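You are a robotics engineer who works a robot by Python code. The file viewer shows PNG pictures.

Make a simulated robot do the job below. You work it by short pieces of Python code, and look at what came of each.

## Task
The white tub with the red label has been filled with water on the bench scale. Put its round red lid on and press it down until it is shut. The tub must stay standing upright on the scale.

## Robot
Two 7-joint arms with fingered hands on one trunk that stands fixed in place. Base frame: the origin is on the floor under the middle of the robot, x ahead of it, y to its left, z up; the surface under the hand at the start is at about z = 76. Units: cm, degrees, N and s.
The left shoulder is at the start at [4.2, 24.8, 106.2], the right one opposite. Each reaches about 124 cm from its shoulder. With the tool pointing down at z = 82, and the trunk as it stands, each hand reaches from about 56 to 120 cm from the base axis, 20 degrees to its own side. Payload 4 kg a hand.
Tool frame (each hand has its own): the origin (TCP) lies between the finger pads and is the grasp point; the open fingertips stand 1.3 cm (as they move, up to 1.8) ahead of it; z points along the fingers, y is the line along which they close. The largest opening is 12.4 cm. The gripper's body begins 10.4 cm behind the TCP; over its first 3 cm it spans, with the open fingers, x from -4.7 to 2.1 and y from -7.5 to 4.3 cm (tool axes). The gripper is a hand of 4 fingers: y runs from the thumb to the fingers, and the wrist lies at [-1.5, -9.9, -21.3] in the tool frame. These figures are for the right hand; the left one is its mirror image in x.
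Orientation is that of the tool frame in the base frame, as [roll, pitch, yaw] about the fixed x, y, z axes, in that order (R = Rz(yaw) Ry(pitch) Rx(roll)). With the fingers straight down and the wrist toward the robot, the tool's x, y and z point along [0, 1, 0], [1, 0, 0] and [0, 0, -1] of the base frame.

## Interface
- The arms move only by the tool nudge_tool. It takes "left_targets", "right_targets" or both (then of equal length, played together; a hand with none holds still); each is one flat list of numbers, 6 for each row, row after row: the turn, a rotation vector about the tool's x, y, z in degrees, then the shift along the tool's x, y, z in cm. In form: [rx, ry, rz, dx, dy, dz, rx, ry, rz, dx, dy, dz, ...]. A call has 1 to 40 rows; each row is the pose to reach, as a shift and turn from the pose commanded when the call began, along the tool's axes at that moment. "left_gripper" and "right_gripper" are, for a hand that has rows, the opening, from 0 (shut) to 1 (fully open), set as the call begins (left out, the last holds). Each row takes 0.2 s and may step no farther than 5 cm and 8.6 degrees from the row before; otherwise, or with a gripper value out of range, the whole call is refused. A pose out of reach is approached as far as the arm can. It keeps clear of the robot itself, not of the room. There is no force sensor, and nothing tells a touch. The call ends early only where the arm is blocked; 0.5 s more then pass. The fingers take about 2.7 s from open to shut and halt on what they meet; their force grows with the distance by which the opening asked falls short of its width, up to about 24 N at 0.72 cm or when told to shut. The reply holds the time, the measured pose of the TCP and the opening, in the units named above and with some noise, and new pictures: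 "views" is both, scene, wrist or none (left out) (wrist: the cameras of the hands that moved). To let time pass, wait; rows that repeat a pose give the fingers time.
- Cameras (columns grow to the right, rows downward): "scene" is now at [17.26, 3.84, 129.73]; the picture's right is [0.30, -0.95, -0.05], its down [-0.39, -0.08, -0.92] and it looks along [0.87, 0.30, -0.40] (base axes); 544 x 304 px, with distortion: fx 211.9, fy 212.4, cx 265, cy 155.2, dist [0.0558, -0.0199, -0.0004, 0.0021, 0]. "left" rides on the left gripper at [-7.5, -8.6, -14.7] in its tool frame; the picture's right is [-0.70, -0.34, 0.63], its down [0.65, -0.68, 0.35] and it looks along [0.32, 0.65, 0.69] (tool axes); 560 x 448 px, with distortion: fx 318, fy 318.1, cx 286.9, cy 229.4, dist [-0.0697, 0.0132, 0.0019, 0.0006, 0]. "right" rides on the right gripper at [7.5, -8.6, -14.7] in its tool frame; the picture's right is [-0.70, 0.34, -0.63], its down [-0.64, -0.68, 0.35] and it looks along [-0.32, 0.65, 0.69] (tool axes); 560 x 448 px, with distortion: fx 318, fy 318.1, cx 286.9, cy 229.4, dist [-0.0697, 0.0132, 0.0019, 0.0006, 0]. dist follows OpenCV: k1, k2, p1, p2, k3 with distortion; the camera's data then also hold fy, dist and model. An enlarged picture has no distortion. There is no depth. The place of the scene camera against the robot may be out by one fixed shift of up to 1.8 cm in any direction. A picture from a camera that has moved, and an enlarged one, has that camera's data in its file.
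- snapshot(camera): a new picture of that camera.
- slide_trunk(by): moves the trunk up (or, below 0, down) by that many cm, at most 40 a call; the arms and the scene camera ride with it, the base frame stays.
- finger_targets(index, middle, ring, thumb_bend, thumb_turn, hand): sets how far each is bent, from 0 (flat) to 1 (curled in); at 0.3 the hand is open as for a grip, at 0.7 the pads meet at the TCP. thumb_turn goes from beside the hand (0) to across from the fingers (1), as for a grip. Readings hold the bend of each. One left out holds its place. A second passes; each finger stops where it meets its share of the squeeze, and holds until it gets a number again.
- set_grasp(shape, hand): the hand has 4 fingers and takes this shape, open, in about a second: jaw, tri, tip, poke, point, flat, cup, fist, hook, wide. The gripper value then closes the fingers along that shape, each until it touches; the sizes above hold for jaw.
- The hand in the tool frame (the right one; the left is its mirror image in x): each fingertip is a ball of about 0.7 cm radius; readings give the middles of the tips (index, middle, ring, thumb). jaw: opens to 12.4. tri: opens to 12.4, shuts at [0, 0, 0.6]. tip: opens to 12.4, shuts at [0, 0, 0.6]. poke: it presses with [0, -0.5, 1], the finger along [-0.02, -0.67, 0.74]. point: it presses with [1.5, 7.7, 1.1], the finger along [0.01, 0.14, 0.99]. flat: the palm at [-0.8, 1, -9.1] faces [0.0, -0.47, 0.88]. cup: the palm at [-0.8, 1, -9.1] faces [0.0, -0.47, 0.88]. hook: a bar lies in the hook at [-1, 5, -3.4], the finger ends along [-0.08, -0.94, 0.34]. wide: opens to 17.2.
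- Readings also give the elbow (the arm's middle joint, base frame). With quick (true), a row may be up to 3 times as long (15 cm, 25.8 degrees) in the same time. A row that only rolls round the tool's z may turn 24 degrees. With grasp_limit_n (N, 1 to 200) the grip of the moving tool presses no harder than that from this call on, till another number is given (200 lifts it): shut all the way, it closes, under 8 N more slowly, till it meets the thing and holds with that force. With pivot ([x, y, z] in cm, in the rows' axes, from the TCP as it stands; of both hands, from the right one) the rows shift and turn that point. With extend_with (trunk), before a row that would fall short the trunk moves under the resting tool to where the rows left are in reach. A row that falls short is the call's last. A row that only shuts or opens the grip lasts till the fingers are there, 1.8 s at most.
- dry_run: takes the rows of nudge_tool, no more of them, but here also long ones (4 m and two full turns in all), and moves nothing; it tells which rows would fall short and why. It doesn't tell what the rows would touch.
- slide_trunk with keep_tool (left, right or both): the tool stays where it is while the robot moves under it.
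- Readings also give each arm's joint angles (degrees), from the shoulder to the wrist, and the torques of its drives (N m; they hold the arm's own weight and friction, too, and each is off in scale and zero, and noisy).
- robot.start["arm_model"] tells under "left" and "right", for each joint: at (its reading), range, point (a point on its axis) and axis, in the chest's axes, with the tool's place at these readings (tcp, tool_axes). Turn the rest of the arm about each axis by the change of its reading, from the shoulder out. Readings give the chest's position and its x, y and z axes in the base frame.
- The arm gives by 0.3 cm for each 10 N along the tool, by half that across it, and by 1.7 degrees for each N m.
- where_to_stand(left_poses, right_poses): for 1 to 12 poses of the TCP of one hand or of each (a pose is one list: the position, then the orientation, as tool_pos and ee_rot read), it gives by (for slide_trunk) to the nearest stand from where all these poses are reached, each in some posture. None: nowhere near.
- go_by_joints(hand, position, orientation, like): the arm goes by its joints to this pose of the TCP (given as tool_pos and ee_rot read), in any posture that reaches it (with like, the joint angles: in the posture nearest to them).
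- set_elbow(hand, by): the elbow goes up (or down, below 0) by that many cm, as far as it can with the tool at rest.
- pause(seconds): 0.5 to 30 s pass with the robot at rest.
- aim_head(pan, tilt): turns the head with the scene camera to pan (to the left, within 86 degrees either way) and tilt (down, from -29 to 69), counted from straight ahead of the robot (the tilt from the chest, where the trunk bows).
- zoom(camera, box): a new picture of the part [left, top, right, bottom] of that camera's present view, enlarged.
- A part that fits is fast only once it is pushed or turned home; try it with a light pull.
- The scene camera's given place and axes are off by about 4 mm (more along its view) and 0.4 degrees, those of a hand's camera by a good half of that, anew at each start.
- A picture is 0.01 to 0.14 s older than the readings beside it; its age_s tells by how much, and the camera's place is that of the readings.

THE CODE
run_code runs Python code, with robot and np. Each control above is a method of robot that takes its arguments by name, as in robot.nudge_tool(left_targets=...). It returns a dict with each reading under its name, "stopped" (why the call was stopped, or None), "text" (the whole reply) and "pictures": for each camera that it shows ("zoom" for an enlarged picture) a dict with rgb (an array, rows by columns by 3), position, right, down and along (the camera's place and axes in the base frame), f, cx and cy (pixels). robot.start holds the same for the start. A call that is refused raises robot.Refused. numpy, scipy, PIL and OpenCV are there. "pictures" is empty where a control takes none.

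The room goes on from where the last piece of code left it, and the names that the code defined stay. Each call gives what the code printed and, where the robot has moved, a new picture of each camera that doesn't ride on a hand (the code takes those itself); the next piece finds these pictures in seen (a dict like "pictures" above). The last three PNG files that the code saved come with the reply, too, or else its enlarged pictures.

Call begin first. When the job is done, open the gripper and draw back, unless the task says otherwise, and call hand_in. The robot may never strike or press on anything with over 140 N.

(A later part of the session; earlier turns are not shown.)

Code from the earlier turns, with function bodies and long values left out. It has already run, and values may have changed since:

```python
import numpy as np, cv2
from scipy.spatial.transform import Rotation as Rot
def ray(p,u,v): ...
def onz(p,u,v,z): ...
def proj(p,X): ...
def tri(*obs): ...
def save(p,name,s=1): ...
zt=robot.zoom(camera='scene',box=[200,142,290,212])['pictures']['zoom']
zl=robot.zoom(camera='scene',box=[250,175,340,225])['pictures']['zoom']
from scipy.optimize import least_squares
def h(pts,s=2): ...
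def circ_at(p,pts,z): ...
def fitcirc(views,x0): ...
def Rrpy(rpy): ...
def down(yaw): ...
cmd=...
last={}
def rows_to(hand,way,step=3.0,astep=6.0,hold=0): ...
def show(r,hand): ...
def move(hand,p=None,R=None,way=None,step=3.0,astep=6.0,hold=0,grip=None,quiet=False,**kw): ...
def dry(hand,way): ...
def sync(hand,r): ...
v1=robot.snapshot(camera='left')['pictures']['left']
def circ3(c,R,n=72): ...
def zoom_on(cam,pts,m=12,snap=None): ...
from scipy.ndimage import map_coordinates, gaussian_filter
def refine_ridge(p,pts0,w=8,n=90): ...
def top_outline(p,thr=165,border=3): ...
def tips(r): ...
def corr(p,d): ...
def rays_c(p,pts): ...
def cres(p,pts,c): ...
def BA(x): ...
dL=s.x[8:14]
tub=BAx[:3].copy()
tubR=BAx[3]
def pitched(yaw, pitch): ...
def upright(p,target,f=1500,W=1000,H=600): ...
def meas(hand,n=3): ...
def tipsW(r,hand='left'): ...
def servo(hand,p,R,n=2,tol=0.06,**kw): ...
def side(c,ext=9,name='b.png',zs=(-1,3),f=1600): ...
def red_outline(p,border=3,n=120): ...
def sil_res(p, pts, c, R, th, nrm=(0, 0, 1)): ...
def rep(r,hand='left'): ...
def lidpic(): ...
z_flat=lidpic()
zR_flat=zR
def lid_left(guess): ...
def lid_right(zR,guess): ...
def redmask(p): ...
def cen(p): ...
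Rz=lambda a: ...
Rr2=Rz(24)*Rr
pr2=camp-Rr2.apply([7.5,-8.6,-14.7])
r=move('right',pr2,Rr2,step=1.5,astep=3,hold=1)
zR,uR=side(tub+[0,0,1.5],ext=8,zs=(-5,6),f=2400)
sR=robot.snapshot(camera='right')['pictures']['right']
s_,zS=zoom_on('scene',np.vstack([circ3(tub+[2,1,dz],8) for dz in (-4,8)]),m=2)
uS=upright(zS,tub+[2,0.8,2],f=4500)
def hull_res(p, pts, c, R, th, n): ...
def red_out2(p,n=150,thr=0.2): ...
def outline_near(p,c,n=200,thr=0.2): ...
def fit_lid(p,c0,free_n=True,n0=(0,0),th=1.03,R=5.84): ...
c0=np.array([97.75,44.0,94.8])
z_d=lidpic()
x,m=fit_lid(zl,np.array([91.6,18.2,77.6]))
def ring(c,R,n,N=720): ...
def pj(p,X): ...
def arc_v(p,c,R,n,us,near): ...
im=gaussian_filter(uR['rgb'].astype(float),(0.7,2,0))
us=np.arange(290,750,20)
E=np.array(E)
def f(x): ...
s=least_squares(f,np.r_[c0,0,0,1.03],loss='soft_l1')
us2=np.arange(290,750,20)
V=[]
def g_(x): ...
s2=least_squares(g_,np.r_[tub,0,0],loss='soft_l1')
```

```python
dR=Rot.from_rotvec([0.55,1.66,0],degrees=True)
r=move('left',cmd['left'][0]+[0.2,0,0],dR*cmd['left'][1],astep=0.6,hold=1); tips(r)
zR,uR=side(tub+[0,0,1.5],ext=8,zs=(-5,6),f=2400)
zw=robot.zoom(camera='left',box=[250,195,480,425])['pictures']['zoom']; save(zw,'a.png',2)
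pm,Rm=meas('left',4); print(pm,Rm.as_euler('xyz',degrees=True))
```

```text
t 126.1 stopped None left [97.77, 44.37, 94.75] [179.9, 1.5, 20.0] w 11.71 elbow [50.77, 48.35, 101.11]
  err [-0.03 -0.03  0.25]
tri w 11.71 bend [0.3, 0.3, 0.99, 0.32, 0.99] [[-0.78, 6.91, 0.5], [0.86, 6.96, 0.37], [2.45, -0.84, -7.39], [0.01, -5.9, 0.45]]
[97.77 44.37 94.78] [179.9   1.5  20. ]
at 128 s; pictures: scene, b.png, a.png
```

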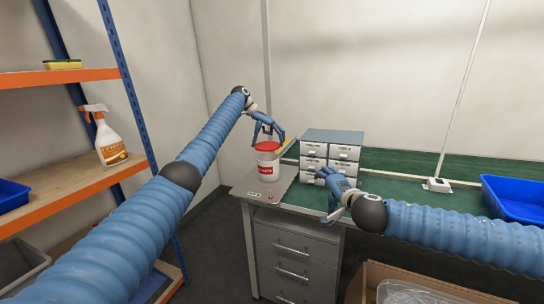

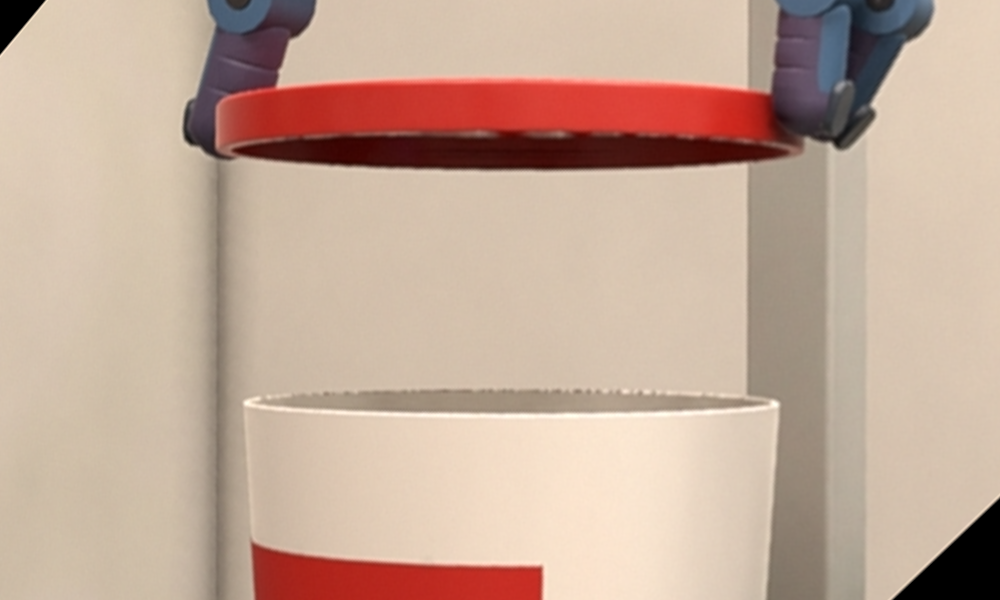

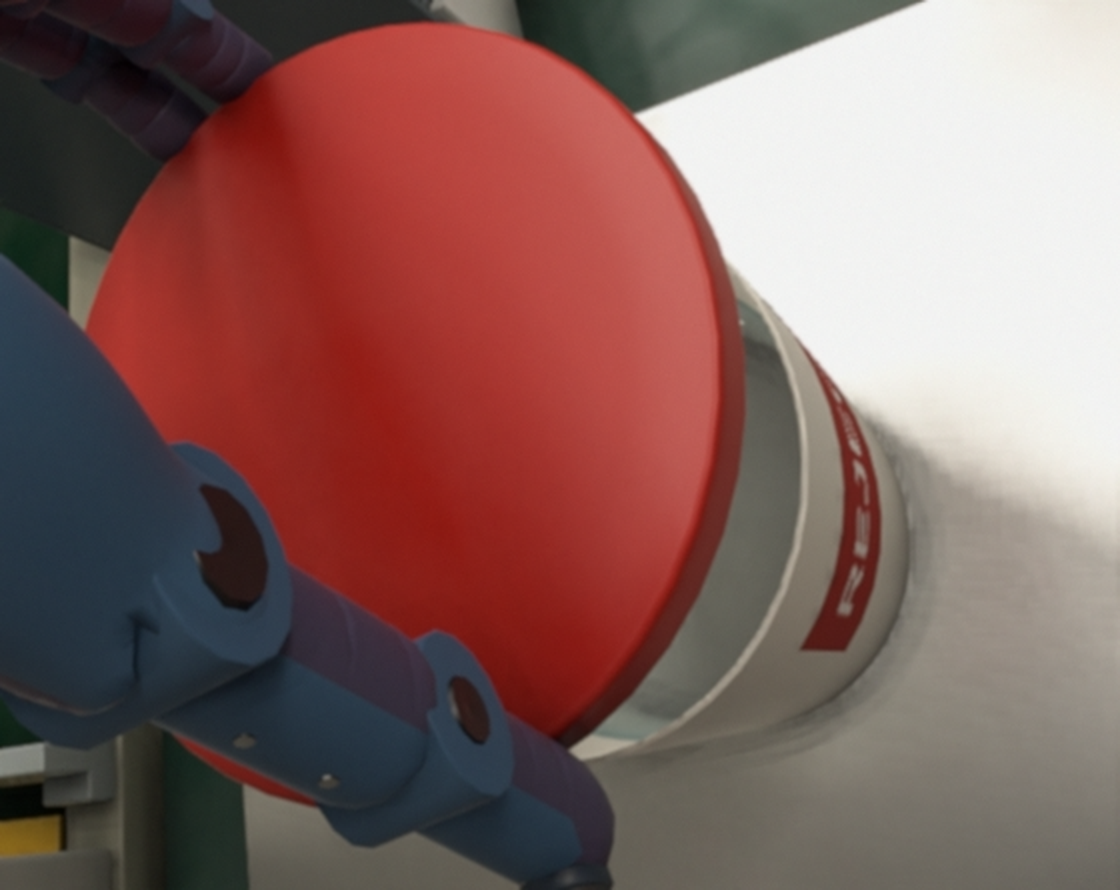

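```python
pc=corr(zw,dL)
xl,m=fit_lid(pc,np.array([97.7,44.0,94.9]),free_n=False,th=0.95); print('lid',xl,m)
def rim_ridge(p,c,R,w=7,thr=5):
    g=gaussian_filter(p['rgb'].astype(float).mean(2),0.7); red=redmask(p)
    red=cv2.dilate(red.astype(np.uint8),np.ones((11,11)))>0
    P=pj(p,circ3(c,R,180)); P2=pj(p,circ3(c,R+0.1,180)); Tn=np.roll(P,-1,0)-np.roll(P,1,0)
    N=np.c_[Tn[:,1],-Tn[:,0]]; N/=np.linalg.norm(N,axis=1)[:,None]
    out=[];ks=np.arange(-w,w+.01,.25); H,W=g.shape
    for q,nn in zip(P,N):
        if not(5<q[0]<W-5 and 5<q[1]<H-5) or red[int(q[1]),int(q[0])]: continue
        f=lambda k: map_coordinates(g,[q[1]+k*nn[1],q[0]+k*nn[0]],order=1,mode='nearest')
        sc=f(ks)-(f(ks-3)+f(ks+3))/2; ok=f(ks)-np.maximum(f(ks-3),f(ks+3))
        i=sc.argmax()
        if ok[i]>thr and 0<i<len(ks)-1: out.append(q+ks[i]*nn)
    return np.array(out)
rp=rim_ridge(pc,tub,tubR); rp=rp[rp[:,0]>295]; print(len(rp))
for dz in (5.7,5.85,6.0):
    zr=xl[2]-dz
    s=least_squares(lambda x: cres(pc,rp,np.r_[x,zr,5.305]),tub[:2],loss='cauchy',f_scale=0.03); print(dz,'rim',s.x,np.median(abs(s.fun)),'lid-rim',xl[:2]-s.x, 'free',np.round(circ_at(pc,rp,zr),2))
vis=cv2.resize(zw['rgb'],None,fx=2,fy=2)
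for q in rp: cv2.circle(vis,(int(q[0]*2+.5),int(q[1]*2+.5)),2,(0,0,255),-1)
for dz in (0,0.95):
    for q in pj(pc,circ3(xl-[0,0,dz],5.84,120)): cv2.circle(vis,(int(q[0]*2+.5),int(q[1]*2+.5)),1,(0,255,0),-1)
save(vis,'a.png')
```

```text
lid [97.67 44.21 95.01] 0.030651759139946576
43
5.7 rim [97.77 44.36] 0.0058670572517369735 lid-rim [-0.09 -0.15] free [97.61 44.44  5.15  0.01]
5.85 rim [97.8  44.34] 0.00443653822863066 lid-rim [-0.13 -0.13] free [97.69 44.4   5.18  0.01]
6.0 rim [97.84 44.32] 0.004615081557473921 lid-rim [-0.16 -0.1 ] free [97.76 44.36  5.22  0.01]
at 128 s; pictures: a.png
```

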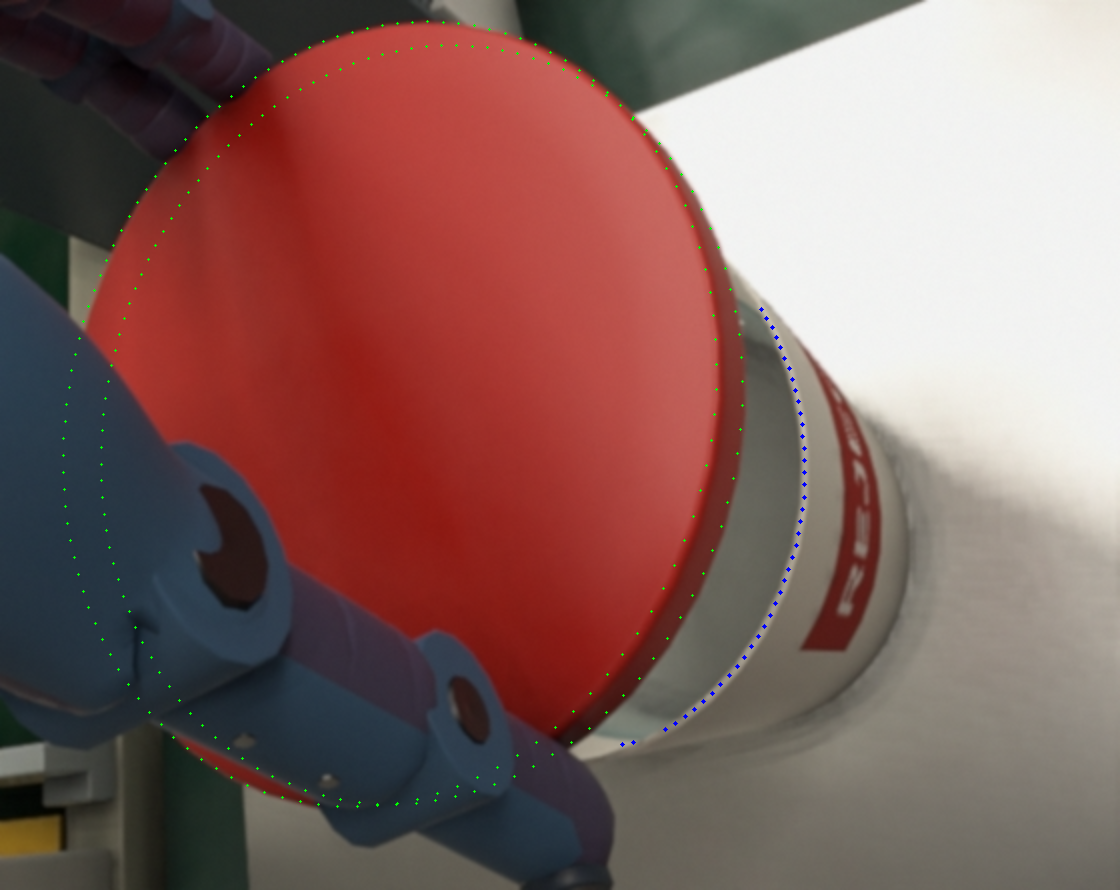

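```python
tgt=np.array([97.93,44.47,90.2])
r=move('left',cmd['left'][0]+(tgt-pm),None,step=0.5,hold=1); tips(r)
pm,Rm=meas('left',3); print(pm,Rm.as_euler('xyz',degrees=True))
def look(f=3000):
    zR,uR=side(tub+[0,0,0],ext=7.5,zs=(-3,3),f=f)
    s_,zS=zoom_on('scene',np.vstack([circ3(tub+[2,1,dz],8) for dz in (-4,5)]),m=2)
    uS=upright(zS,tub+[2,0.8,0.5],f=5500); save(uS,'c.png')
    return uR,uS
uR,uS=look()
zw2=robot.zoom(camera='left',box=[250,195,480,425])['pictures']['zoom']; save(zw2,'a.png',1.5)
```

```text
t 130.4 stopped None left [97.85, 44.63, 90.3] [179.9, 1.5, 20.0] w 11.71 elbow [50.05, 48.67, 98.36]
  err [-0.11  0.13  0.38]
tri w 11.71 bend [0.3, 0.3, 0.99, 0.32, 0.99] [[-0.78, 6.91, 0.5], [0.86, 6.96, 0.37], [2.45, -0.84, -7.39], [0.01, -5.9, 0.45]]
[97.85 44.64 90.3 ] [179.9   1.5  20. ]
at 132 s; pictures: scene, b.png, c.png, a.png
```

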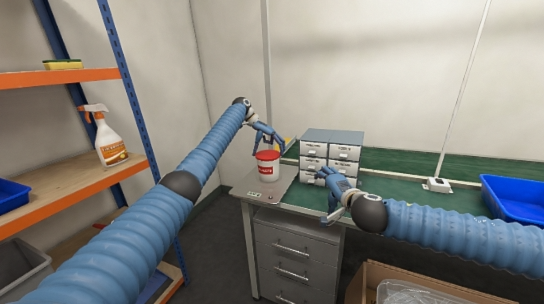

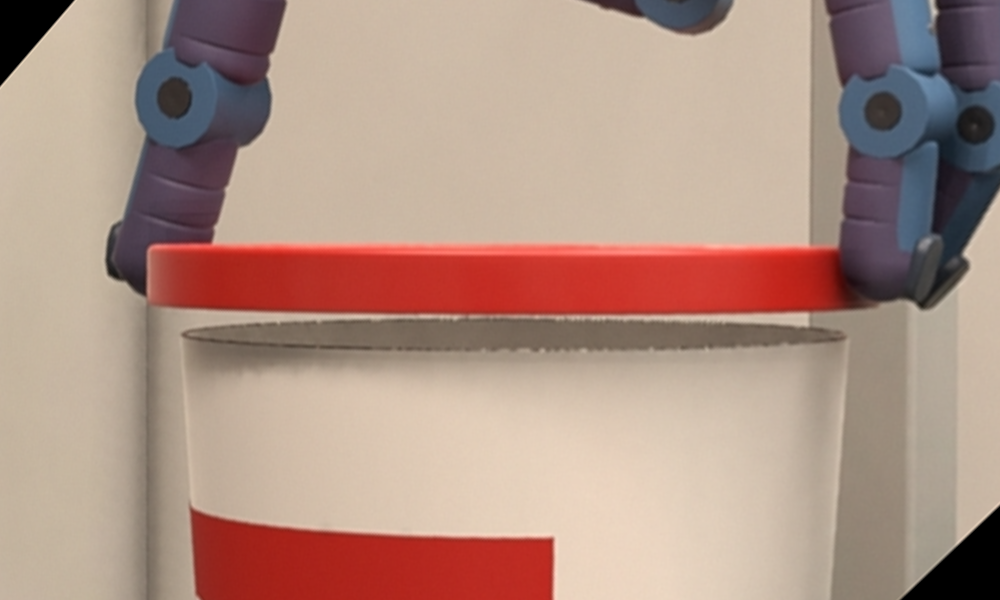

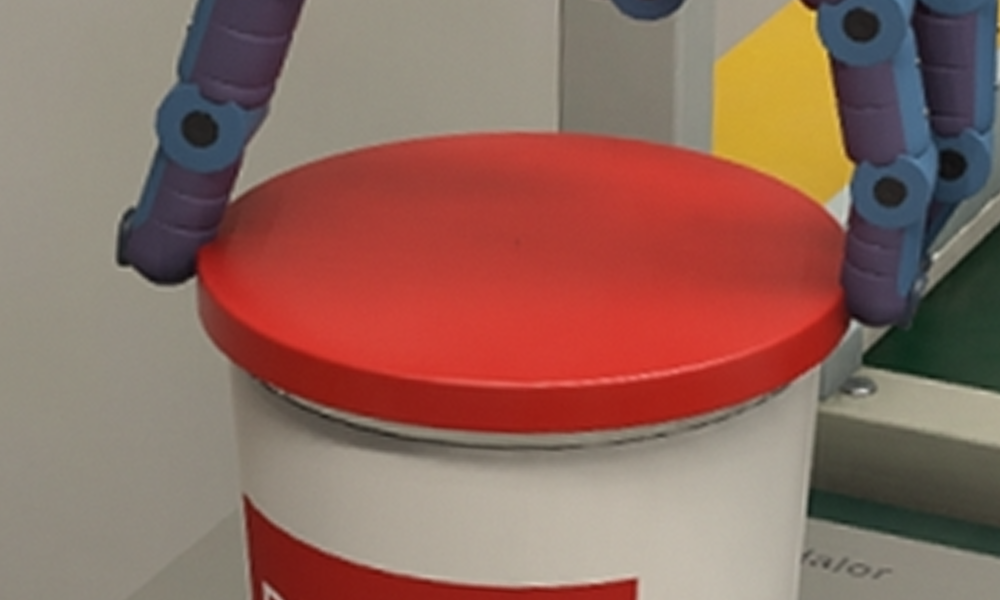

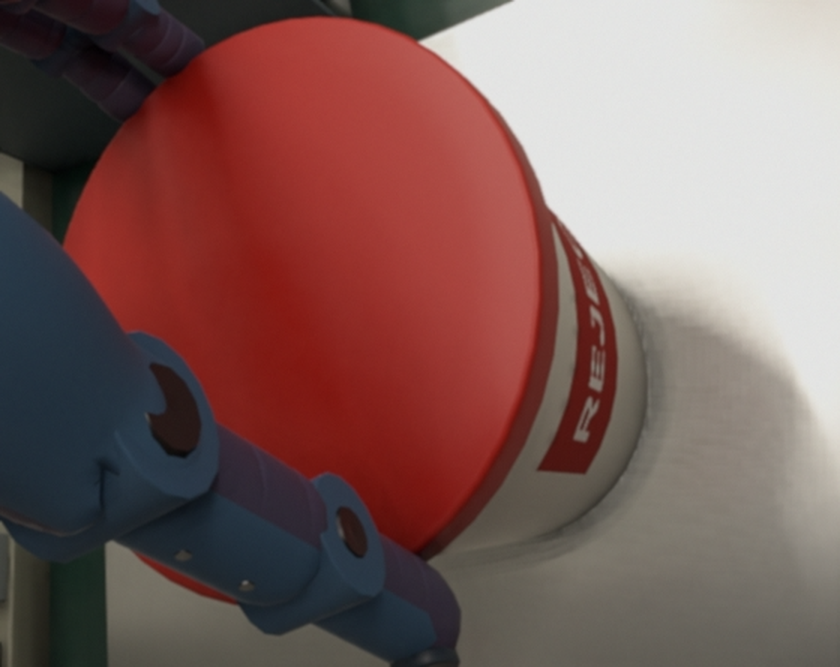

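```python
disp=tri((v1,472,294),(zt,193,239))[0]; print('display',disp)
def display():
    s=robot.snapshot(camera='scene')['pictures']['scene']
    u,v=proj(s,onz(zt,193,239,77.6))[0]
    z=robot.zoom(camera='scene',box=[int(u-32),int(v-18),int(u+32),int(v+18)])['pictures']['zoom']
    return z['rgb'][70:240,120:424]
def panel():
    pts=np.vstack([circ3(tub+[0,0,dz],7.5) for dz in (-3,3)])
    s,z=zoom_on('right',pts,m=3); u=upright(z,tub,f=3000)
    return np.hstack([u['rgb'][230:400,80:980],display()]),u
P=[]
r=move('left',cmd['left'][0]+[0,0,-0.35],Rot.from_rotvec([0.3,-0.33,0],degrees=True)*cmd['left'][1],hold=1,quiet=True); rep(r); P.append(panel()[0])
for k in range(2):
    r=move('left',cmd['left'][0]+[0,0,-0.25],None,hold=1,quiet=True); rep(r); P.append(panel()[0])
tips(r)
save(np.vstack(P),'b.png',1.3)
```

```text
display [81.88 43.74 80.02]
cmdz 89.57 [97.81, 44.48, 90.0] [179.8, 1.2, 20.0] tipz [89.54 89.64 89.53] tq [53.95, 3.5, 7.45, 11.31, 0.58, 0.19, -0.02]
cmdz 89.32 [97.78, 44.5, 89.6] [179.8, 1.2, 20.0] tipz [89.14 89.24 89.13] tq [54.86, 4.2, 7.89, 11.55, 0.56, 0.26, 0.0]
cmdz 89.07 [97.82, 44.49, 89.23] [179.8, 1.2, 20.0] tipz [88.77 88.87 88.76] tq [54.9, 2.64, 7.29, 10.52, 0.48, 0.13, 0.01]
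tri w 11.71 bend [0.3, 0.3, 0.99, 0.32, 0.99] [[-0.78, 6.91, 0.5], [0.86, 6.96, 0.37], [2.45, -0.84, -7.39], [0.01, -5.9, 0.45]]
at 134 s; pictures: scene, b.png
```

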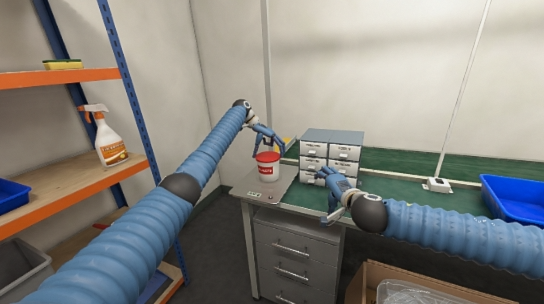

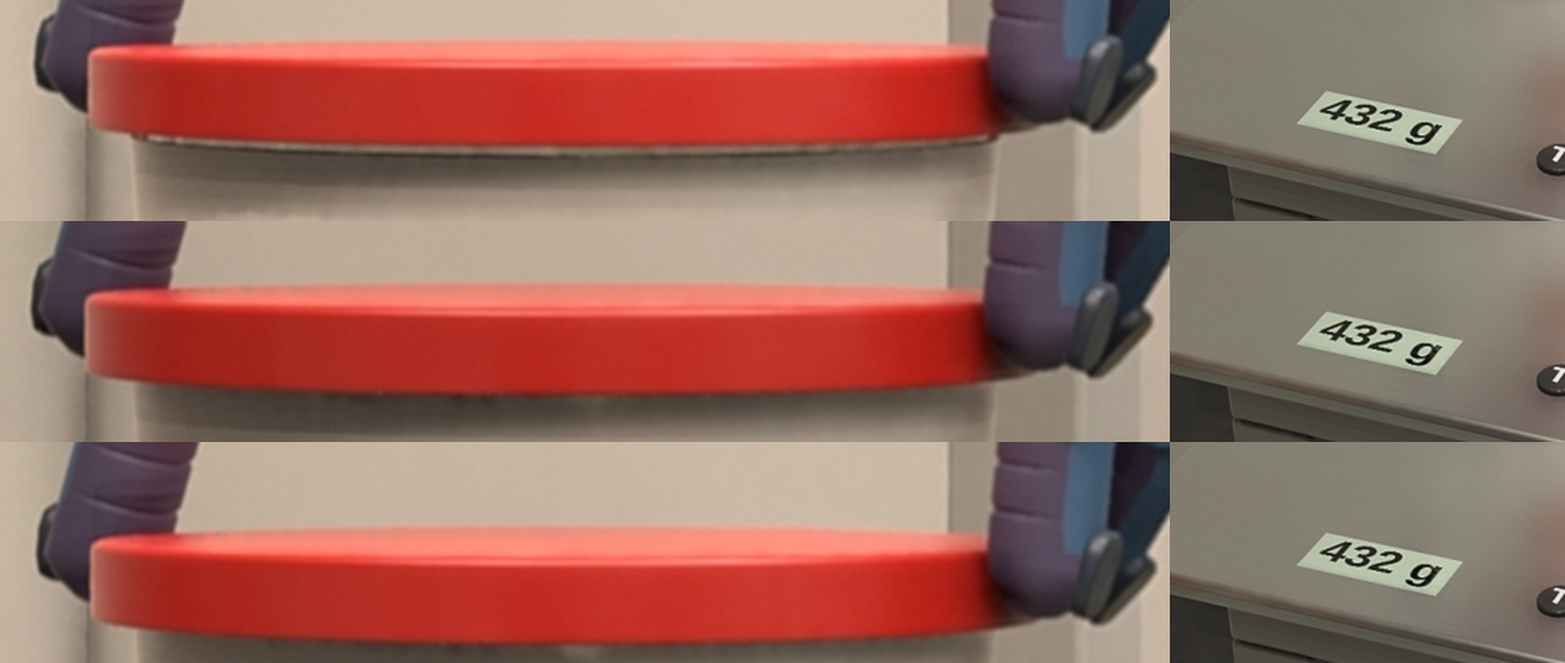

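```python
P=[]
for k in range(3):
    r=move('left',cmd['left'][0]+[0,0,-0.11],None,hold=2,quiet=True); rep(r); P.append(panel()[0])
tips(r)
save(np.vstack(P),'b.png',1.3)
```

```text
cmdz 88.96 [97.79, 44.43, 89.23] [179.8, 1.2, 20.0] tipz [88.77 88.87 88.76] tq [54.15, 3.41, 7.81, 11.55, 0.39, 0.24, -0.05]
cmdz 88.85 [97.82, 44.47, 89.23] [179.8, 1.2, 20.0] tipz [88.77 88.87 88.76] tq [53.8, 3.93, 7.11, 11.44, 0.47, 0.07, -0.05]
cmdz 88.74 [97.8, 44.5, 89.2] [179.8, 1.2, 20.0] tipz [88.74 88.84 88.73] tq [54.29, 3.9, 6.49, 10.85, 0.45, 0.02, 0.03]
tri w 11.73 bend [0.3, 0.3, 0.99, 0.32, 0.99] [[-0.78, 6.91, 0.5], [0.86, 6.96, 0.37], [2.45, -0.84, -7.39], [0.01, -5.9, 0.45]]
at 136 s; pictures: scene, b.png
```

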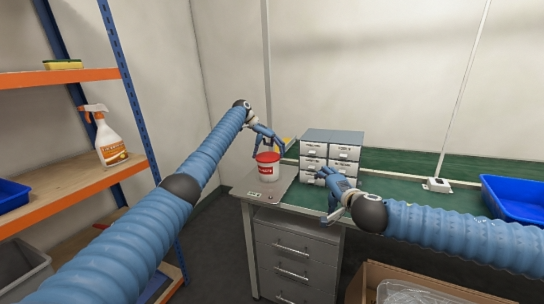

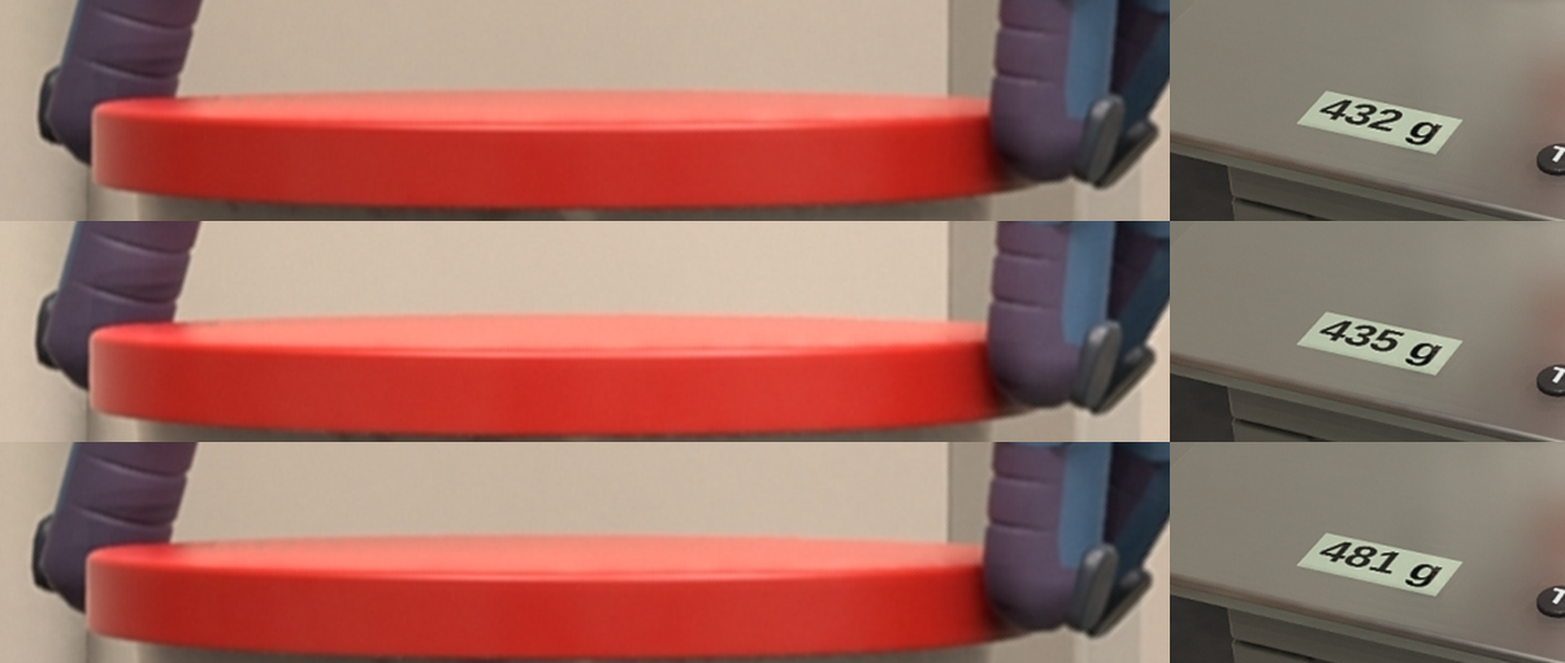

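```python
r=robot.finger_targets(index=0.25,middle=0.25,thumb_bend=0.26,hand='left'); last['r']=r; rep(r); tips(r)
r=robot.pause(seconds=1); last['r']=r; tips(r)
p_,uR=panel(); save(uR,'a.png'); save(p_,'b.png',1.3)
```

```text
cmdz 88.74 [97.8, 44.5, 89.19] [179.8, 1.2, 20.0] tipz [89.01 88.77 88.98] tq [54.57, 3.85, 6.69, 11.77, 0.58, 0.08, 0.04]
fingers w 12.81 bend [0.26, 0.28, 0.99, 0.32, 0.99] [[-0.91, 7.72, 0.23], [0.89, 7.53, 0.43], [2.45, -0.84, -7.39], [0.11, -6.6, 0.18]]
fingers w 12.93 bend [0.26, 0.28, 0.99, 0.37, 0.99] [[-0.91, 7.72, 0.23], [0.89, 7.53, 0.43], [2.45, -0.84, -7.39], [0.1, -6.66, 0.17]]
at 138 s; pictures: scene, a.png, b.png
```

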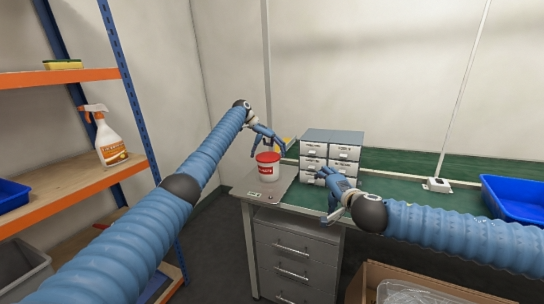

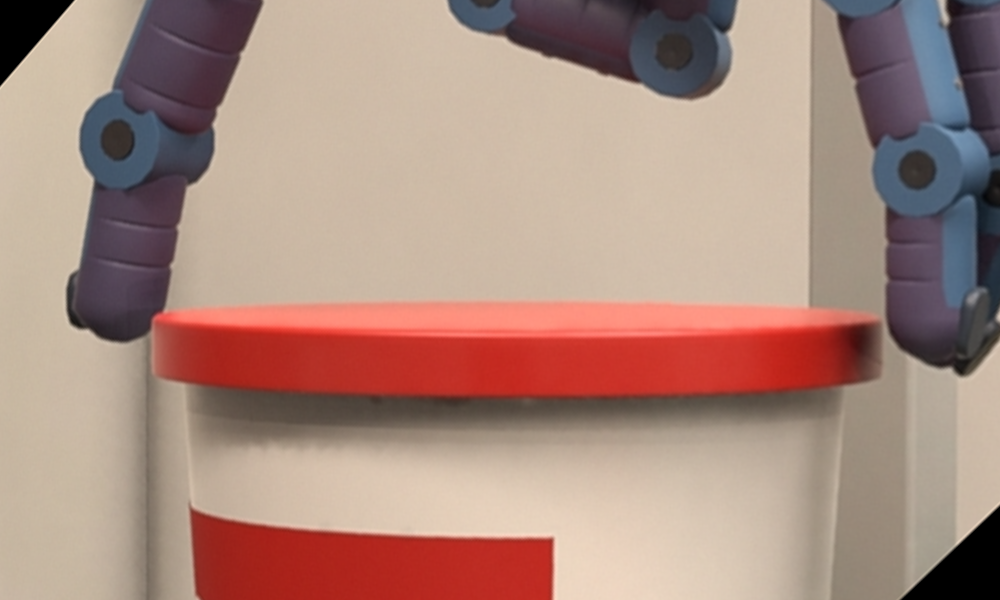

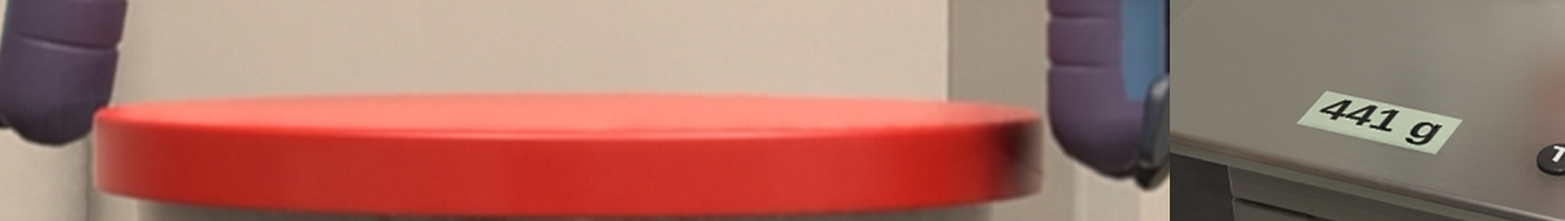

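```python
r=move('left',cmd['left'][0]+[0,0,9],None,step=0.8,hold=1)
p_,u_rest=panel(); save(p_,'c.png',1.3)
r=robot.set_grasp(shape='fist',hand='left'); r=robot.pause(seconds=1.5); last['r']=r; tips(r)
c=np.array(r['left_tool_pos'])+[0,0,1]
zR,uF=side(c,ext=9,zs=(-10,9),f=1500)
s_,zS=zoom_on('scene',np.vstack([circ3(c+[2,1,dz],9) for dz in (-10,10)]),m=2)
save(upright(zS,c+[2,0.8,0.5],f=2600),'a.png')
```

```text
t 141.2 stopped None left [97.7, 44.46, 98.12] [179.8, 1.2, 20.0] w 13.03 elbow [50.97, 47.78, 103.61]
  err [-0.26 -0.04  0.38]
fist w 0.0 bend [0.98, 1.0, 1.0, 0.4, 0.83] [[-0.3, -0.88, -6.72], [1.01, -1.08, -6.95], [2.46, -1.25, -7.61], [-2.57, 3.31, -2.36]]
at 144 s; pictures: scene, c.png, b.png, a.png
```

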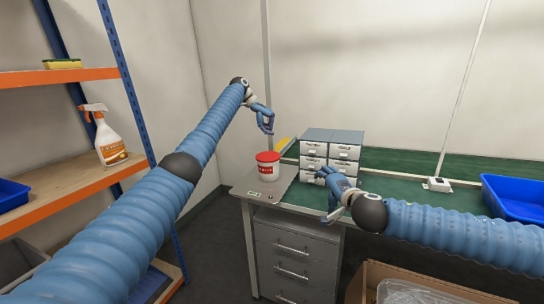

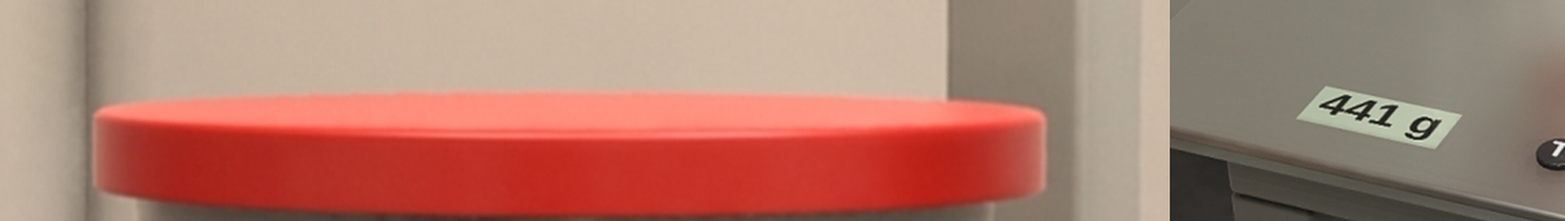

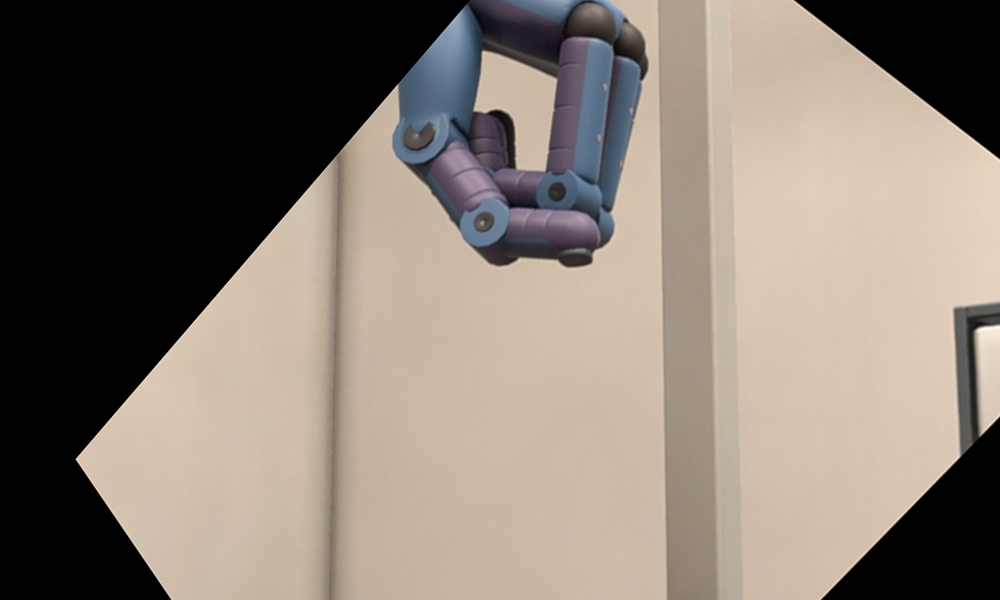

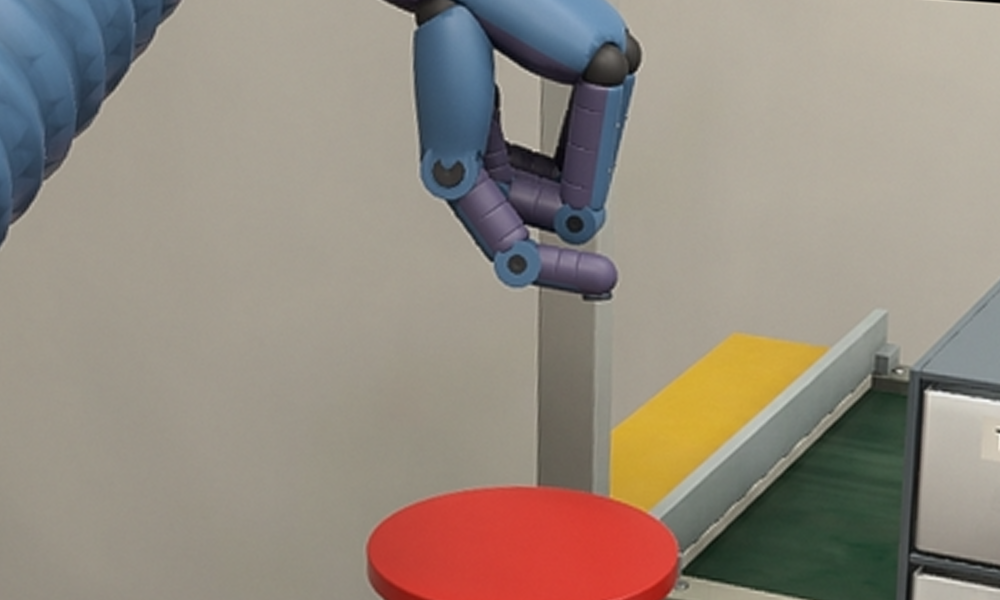

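```python
r=move('left',cmd['left'][0]+[0,0,3],None,step=1,hold=1)
r=robot.finger_targets(thumb_bend=0.1,thumb_turn=0.1,hand='left'); r=robot.pause(seconds=2.5); last['r']=r; tips(r)
c=np.array(r['left_tool_pos'])+[0,0,3]
s_,zS=zoom_on('scene',np.vstack([circ3(c+[2,1,dz],10) for dz in (-10,10)]),m=2)
uSk=upright(zS,c+[2,0.8,0.5],f=2600); save(uSk,'a.png')
sL=robot.snapshot(camera='left')['pictures']['left']; save(sL,'c.png',1.5)
print(tipsW(r))
```

```text
t 145.5 stopped None left [97.91, 44.49, 101.06] [179.9, 1.1, 20.0] w 0.0 elbow [51.4, 47.34, 105.98]
  err [-0.05 -0.01  0.32]
fingers w 6.92 bend [1.0, 1.0, 1.0, 0.4, 0.64] [[-0.53, -0.86, -7.02], [1.01, -1.08, -6.95], [2.46, -1.25, -7.61], [-5.74, -1.99, -0.44]]
[[ 97.23  45.16 108.11]
 [ 98.6   45.9  108.01]
 [ 99.92  46.56 108.64]
 [ 91.83  44.39 101.63]]
at 149 s; pictures: scene, a.png, c.png
```

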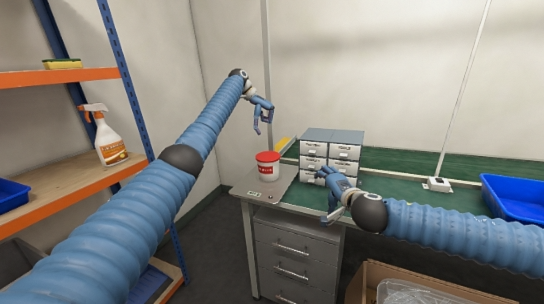

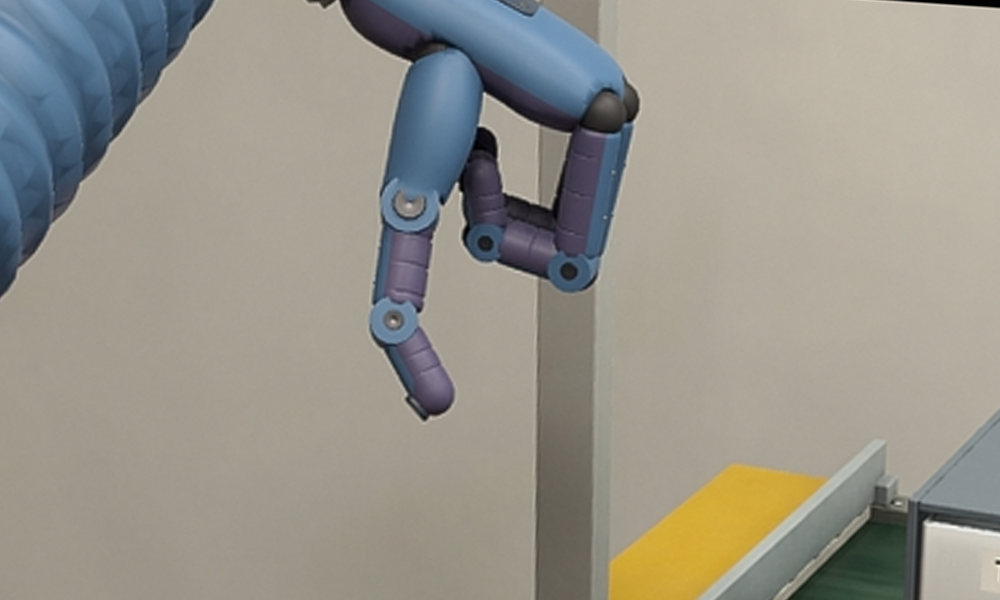

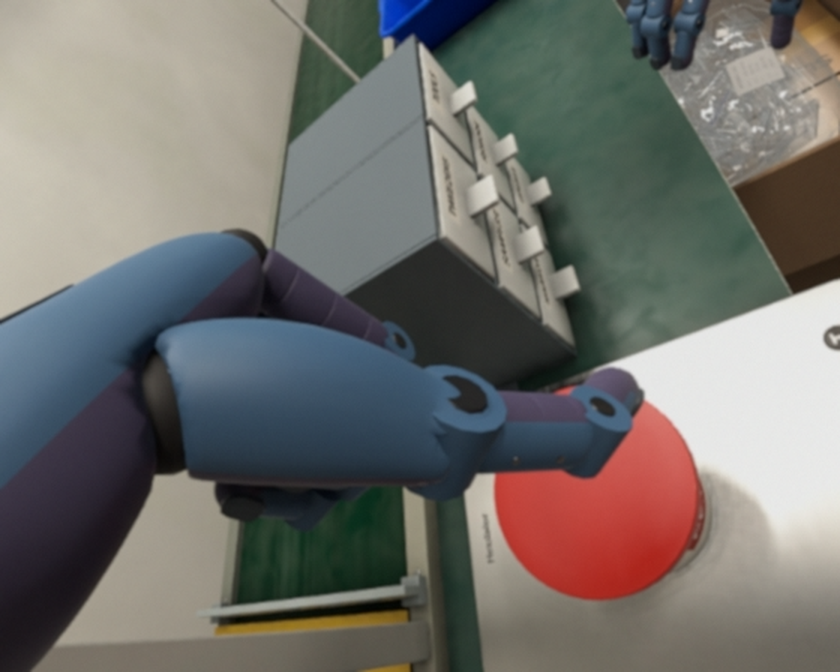

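```python
r=robot.finger_targets(thumb_bend=0.1,thumb_turn=0.1,hand='left'); tips(r)
r=robot.pause(seconds=2); last['r']=r; tips(r)
lidc=np.array([97.85,44.2,89.1])
print('lid now'); 
s_,zc=zoom_on('left',circ3(lidc,6),m=10); save(zc,'c.png')
x_,m=fit_lid(corr(zc,dL),lidc+[0,0,.3],free_n=False,th=0.97,R=5.9); print(x_,m)
```

```text
fingers w 7.8 bend [1.0, 1.0, 1.0, 0.4, 0.58] [[-0.53, -0.86, -7.02], [1.01, -1.08, -6.95], [2.46, -1.25, -7.61], [-6.87, -4.06, -1.07]]
fingers w 8.45 bend [1.0, 1.0, 1.0, 0.4, 0.49] [[-0.53, -0.86, -7.02], [1.01, -1.08, -6.95], [2.46, -1.25, -7.61], [-8.18, -5.07, -2.32]]
lid now
[98.2  44.14 88.74] 0.3241162377494586
at 152 s; pictures: scene, c.png
```

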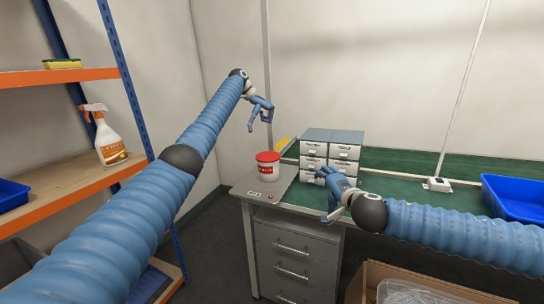

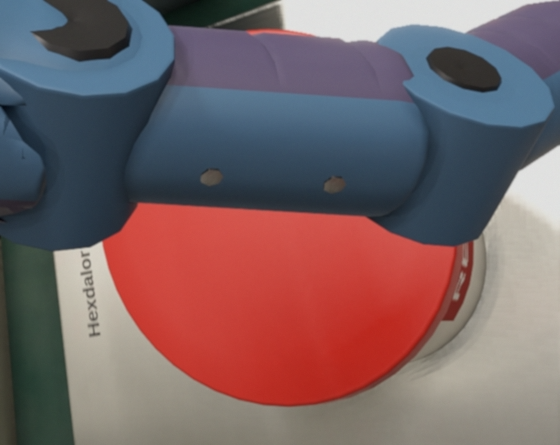

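```python
r=robot.finger_targets(thumb_bend=0.1,thumb_turn=0.5,hand='left'); last['r']=r; tips(r)
Rm=Rrpy(r['left_ee_rot']); Rp=down(20); Rcmd=(Rp*Rm.inv())*cmd['left'][1]
kn=np.array([0.3,2.6,-1.9])
pt=np.array([97.85,44.25,91.8])-Rp.apply(kn); print(pt)
d=pt-np.array(r['left_tool_pos'])
r=move('left',way=[(cmd['left'][0]+[d[0],d[1],-3],Rcmd),(cmd['left'][0]+d,None)],step=1,hold=1); tips(r)
zR,uR=side(tub+[0,0,2],ext=7.5,zs=(-4,5),f=3000)
s_,zS=zoom_on('scene',np.vstack([circ3(tub+[2,1,dz],8) for dz in (-3,8)]),m=2)
uS=upright(zS,tub+[2,0.8,3],f=5000); save(uS,'c.png')
sL=robot.snapshot(camera='left')['pictures']['left']; save(sL,'a.png',1.5)
```

```text
fingers w 8.62 bend [1.0, 1.0, 1.0, 0.4, 0.48] [[-0.53, -0.86, -7.02], [1.01, -1.08, -6.95], [2.46, -1.25, -7.61], [-8.41, -5.24, -2.55]]
[96.68 46.59 89.9 ]
t 156.3 stopped None left [96.78, 46.68, 89.97] [180.0, -0.2, 20.1] w 8.7 elbow [48.43, 50.82, 97.48]
  err [0.04 0.07 0.41]
fingers w 8.7 bend [1.0, 1.0, 1.0, 0.4, 0.48] [[-0.53, -0.86, -7.02], [1.01, -1.08, -6.95], [2.46, -1.25, -7.61], [-8.41, -5.39, -2.53]]
at 156 s; pictures: scene, b.png, c.png, a.png
```

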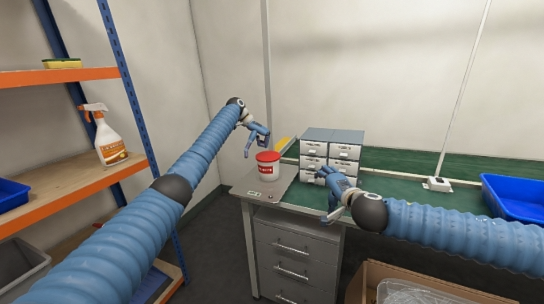

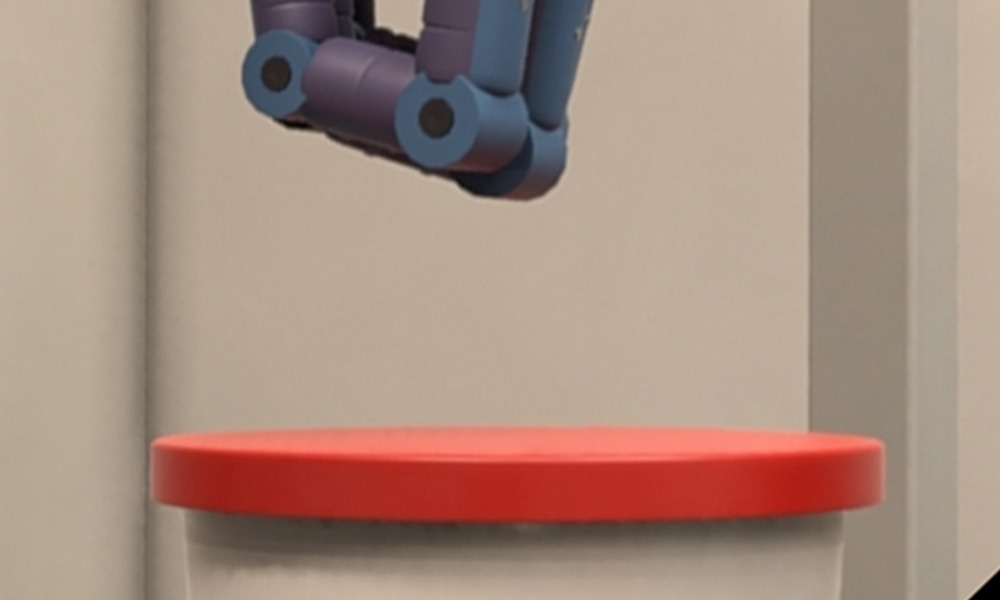

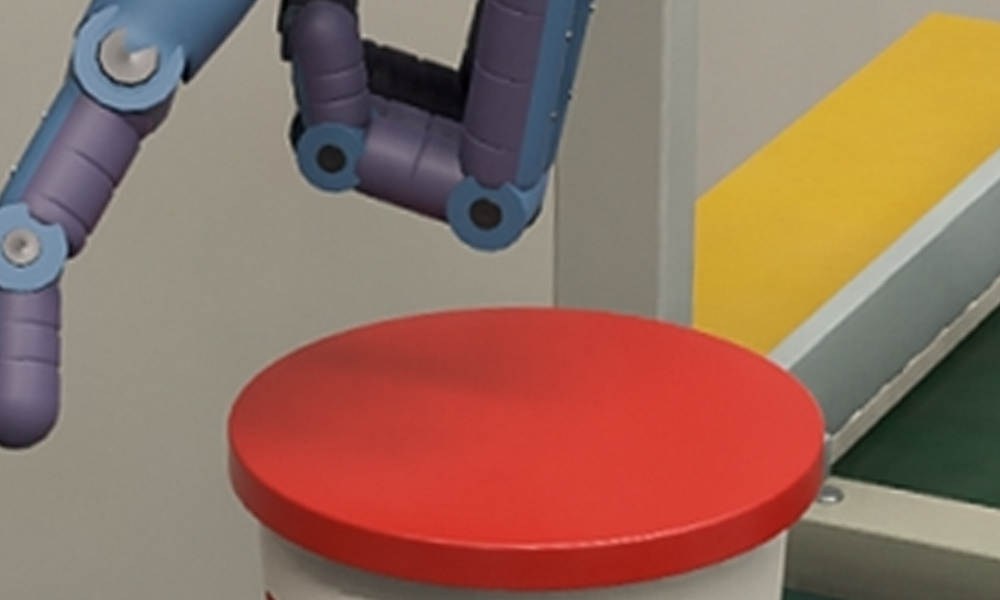

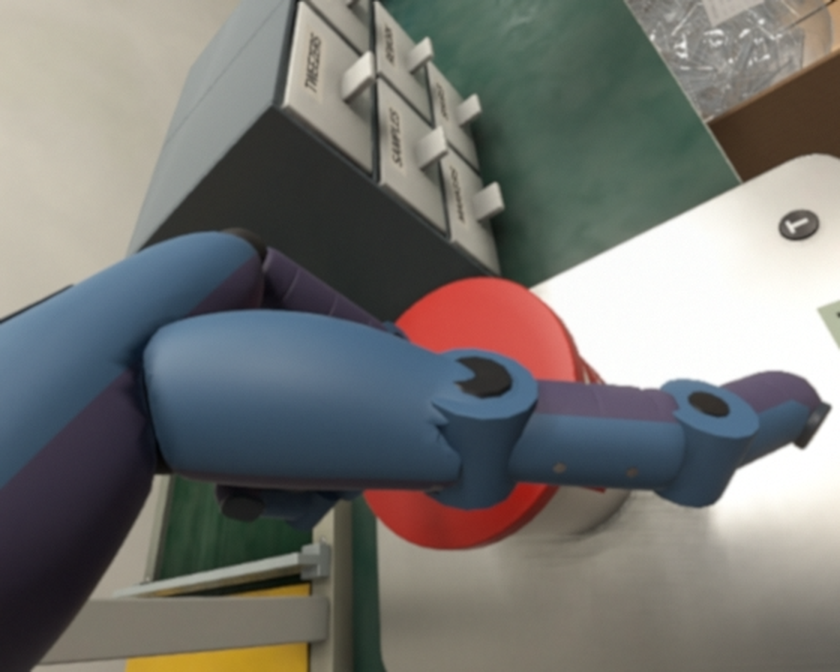

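```python
r=move('left',way=[(cmd['left'][0]+[-0.41,-0.78,-1.5],None),(cmd['left'][0]+[-0.41,-0.78,-3.5],None)],step=0.5,hold=1); rep(r)
def lidmeas(u):
    im=u['rgb'].astype(float); red=(im[...,0]-im[...,1])/(im.sum(2)+20)
    def cross(a,th=0.17):
        i=np.nonzero(a>th)[0]; i0,i1=i[0],i[-1]
        return i0-(a[i0]-th)/(a[i0]-a[i0-1]), i1+(a[i1]-th)/(a[i1]-a[i1+1])
    row=red[345:370].mean(0); l,rr=cross(row[60:960]); l+=60; rr+=60
    out=[(l+rr)/2]
    for uu in (220,515,810):
        col=red[:,uu-15:uu+15].mean(1); out.append(cross(col[260:450])[1]+260)
    col=red[:,350:450].mean(1); i=np.nonzero(col[470:]>0.17)[0][0]+470; out.append(i-(col[i]-0.17)/(col[i]-col[i-1]))
    row=red[560:590].mean(0); out.append(cross(row[100:700])[1]+100)
    return np.round(out,1)
print('rest: lid u, lid bottom v x3, label top v, label right u',lidmeas(u_rest))
def panel2():
    pts=np.vstack([circ3(tub+[0,0,dz],7.5) for dz in (-4,3)])
    s,z=zoom_on('right',pts,m=3); u=upright(z,tub,f=3000); print('   ',lidmeas(u))
    return np.hstack([cv2.resize(u['rgb'][200:455,80:980],(600,170),interpolation=cv2.INTER_AREA),display()]),u
P=[panel2()[0]]
for k in range(3):
    r=move('left',cmd['left'][0]+[0,0,-0.22],None,hold=2,quiet=True); rep(r); P.append(panel2()[0])
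save(np.vstack(P),'b.png',1.4)
```

```text
t 158.4 stopped None left [96.28, 46.0, 86.26] [180.0, -0.2, 20.1] w 8.58 elbow [47.59, 51.27, 94.76]
  err [-0.05  0.17  0.2 ]
cmdz 86.06 [96.28, 46.0, 86.26] [180.0, -0.2, 20.1] tipz [93.28 93.21 88.71] tq [52.27, 6.08, 8.29, 10.52, 0.43, 0.2, 0.02]
rest: lid u, lid bottom v x3, label top v, label right u [517.5 387.5 398.4 389.7 534.3 552.3]
    [517.6 387.7 398.6 389.9 534.3 552.1]
cmdz 85.84 [96.17, 45.85, 86.13] [180.0, -0.2, 20.1] tipz [93.15 93.08 88.65] tq [52.3, 6.11, 7.76, 10.07, 0.37, 0.02, 0.0]
    [518.6 388.3 399.2 390.7 535.  552.9]
cmdz 85.62 [96.29, 45.79, 85.99] [179.9, -0.2, 20.1] tipz [93.01 92.94 88.47] tq [49.41, 5.79, 7.01, 9.67, 0.33, 0.1, 0.03]
    [518.4 388.6 399.4 390.9 535.3 552.5]
cmdz 85.40 [96.28, 45.75, 85.96] [179.7, -0.4, 20.2] tipz [92.97 92.93 88.39] tq [44.31, 4.97, 5.4, 8.14, -0.25, -0.47, -0.02]
    [518.2 389.6 400.4 391.6 535.8 552.6]
at 161 s; pictures: scene, b.png
```

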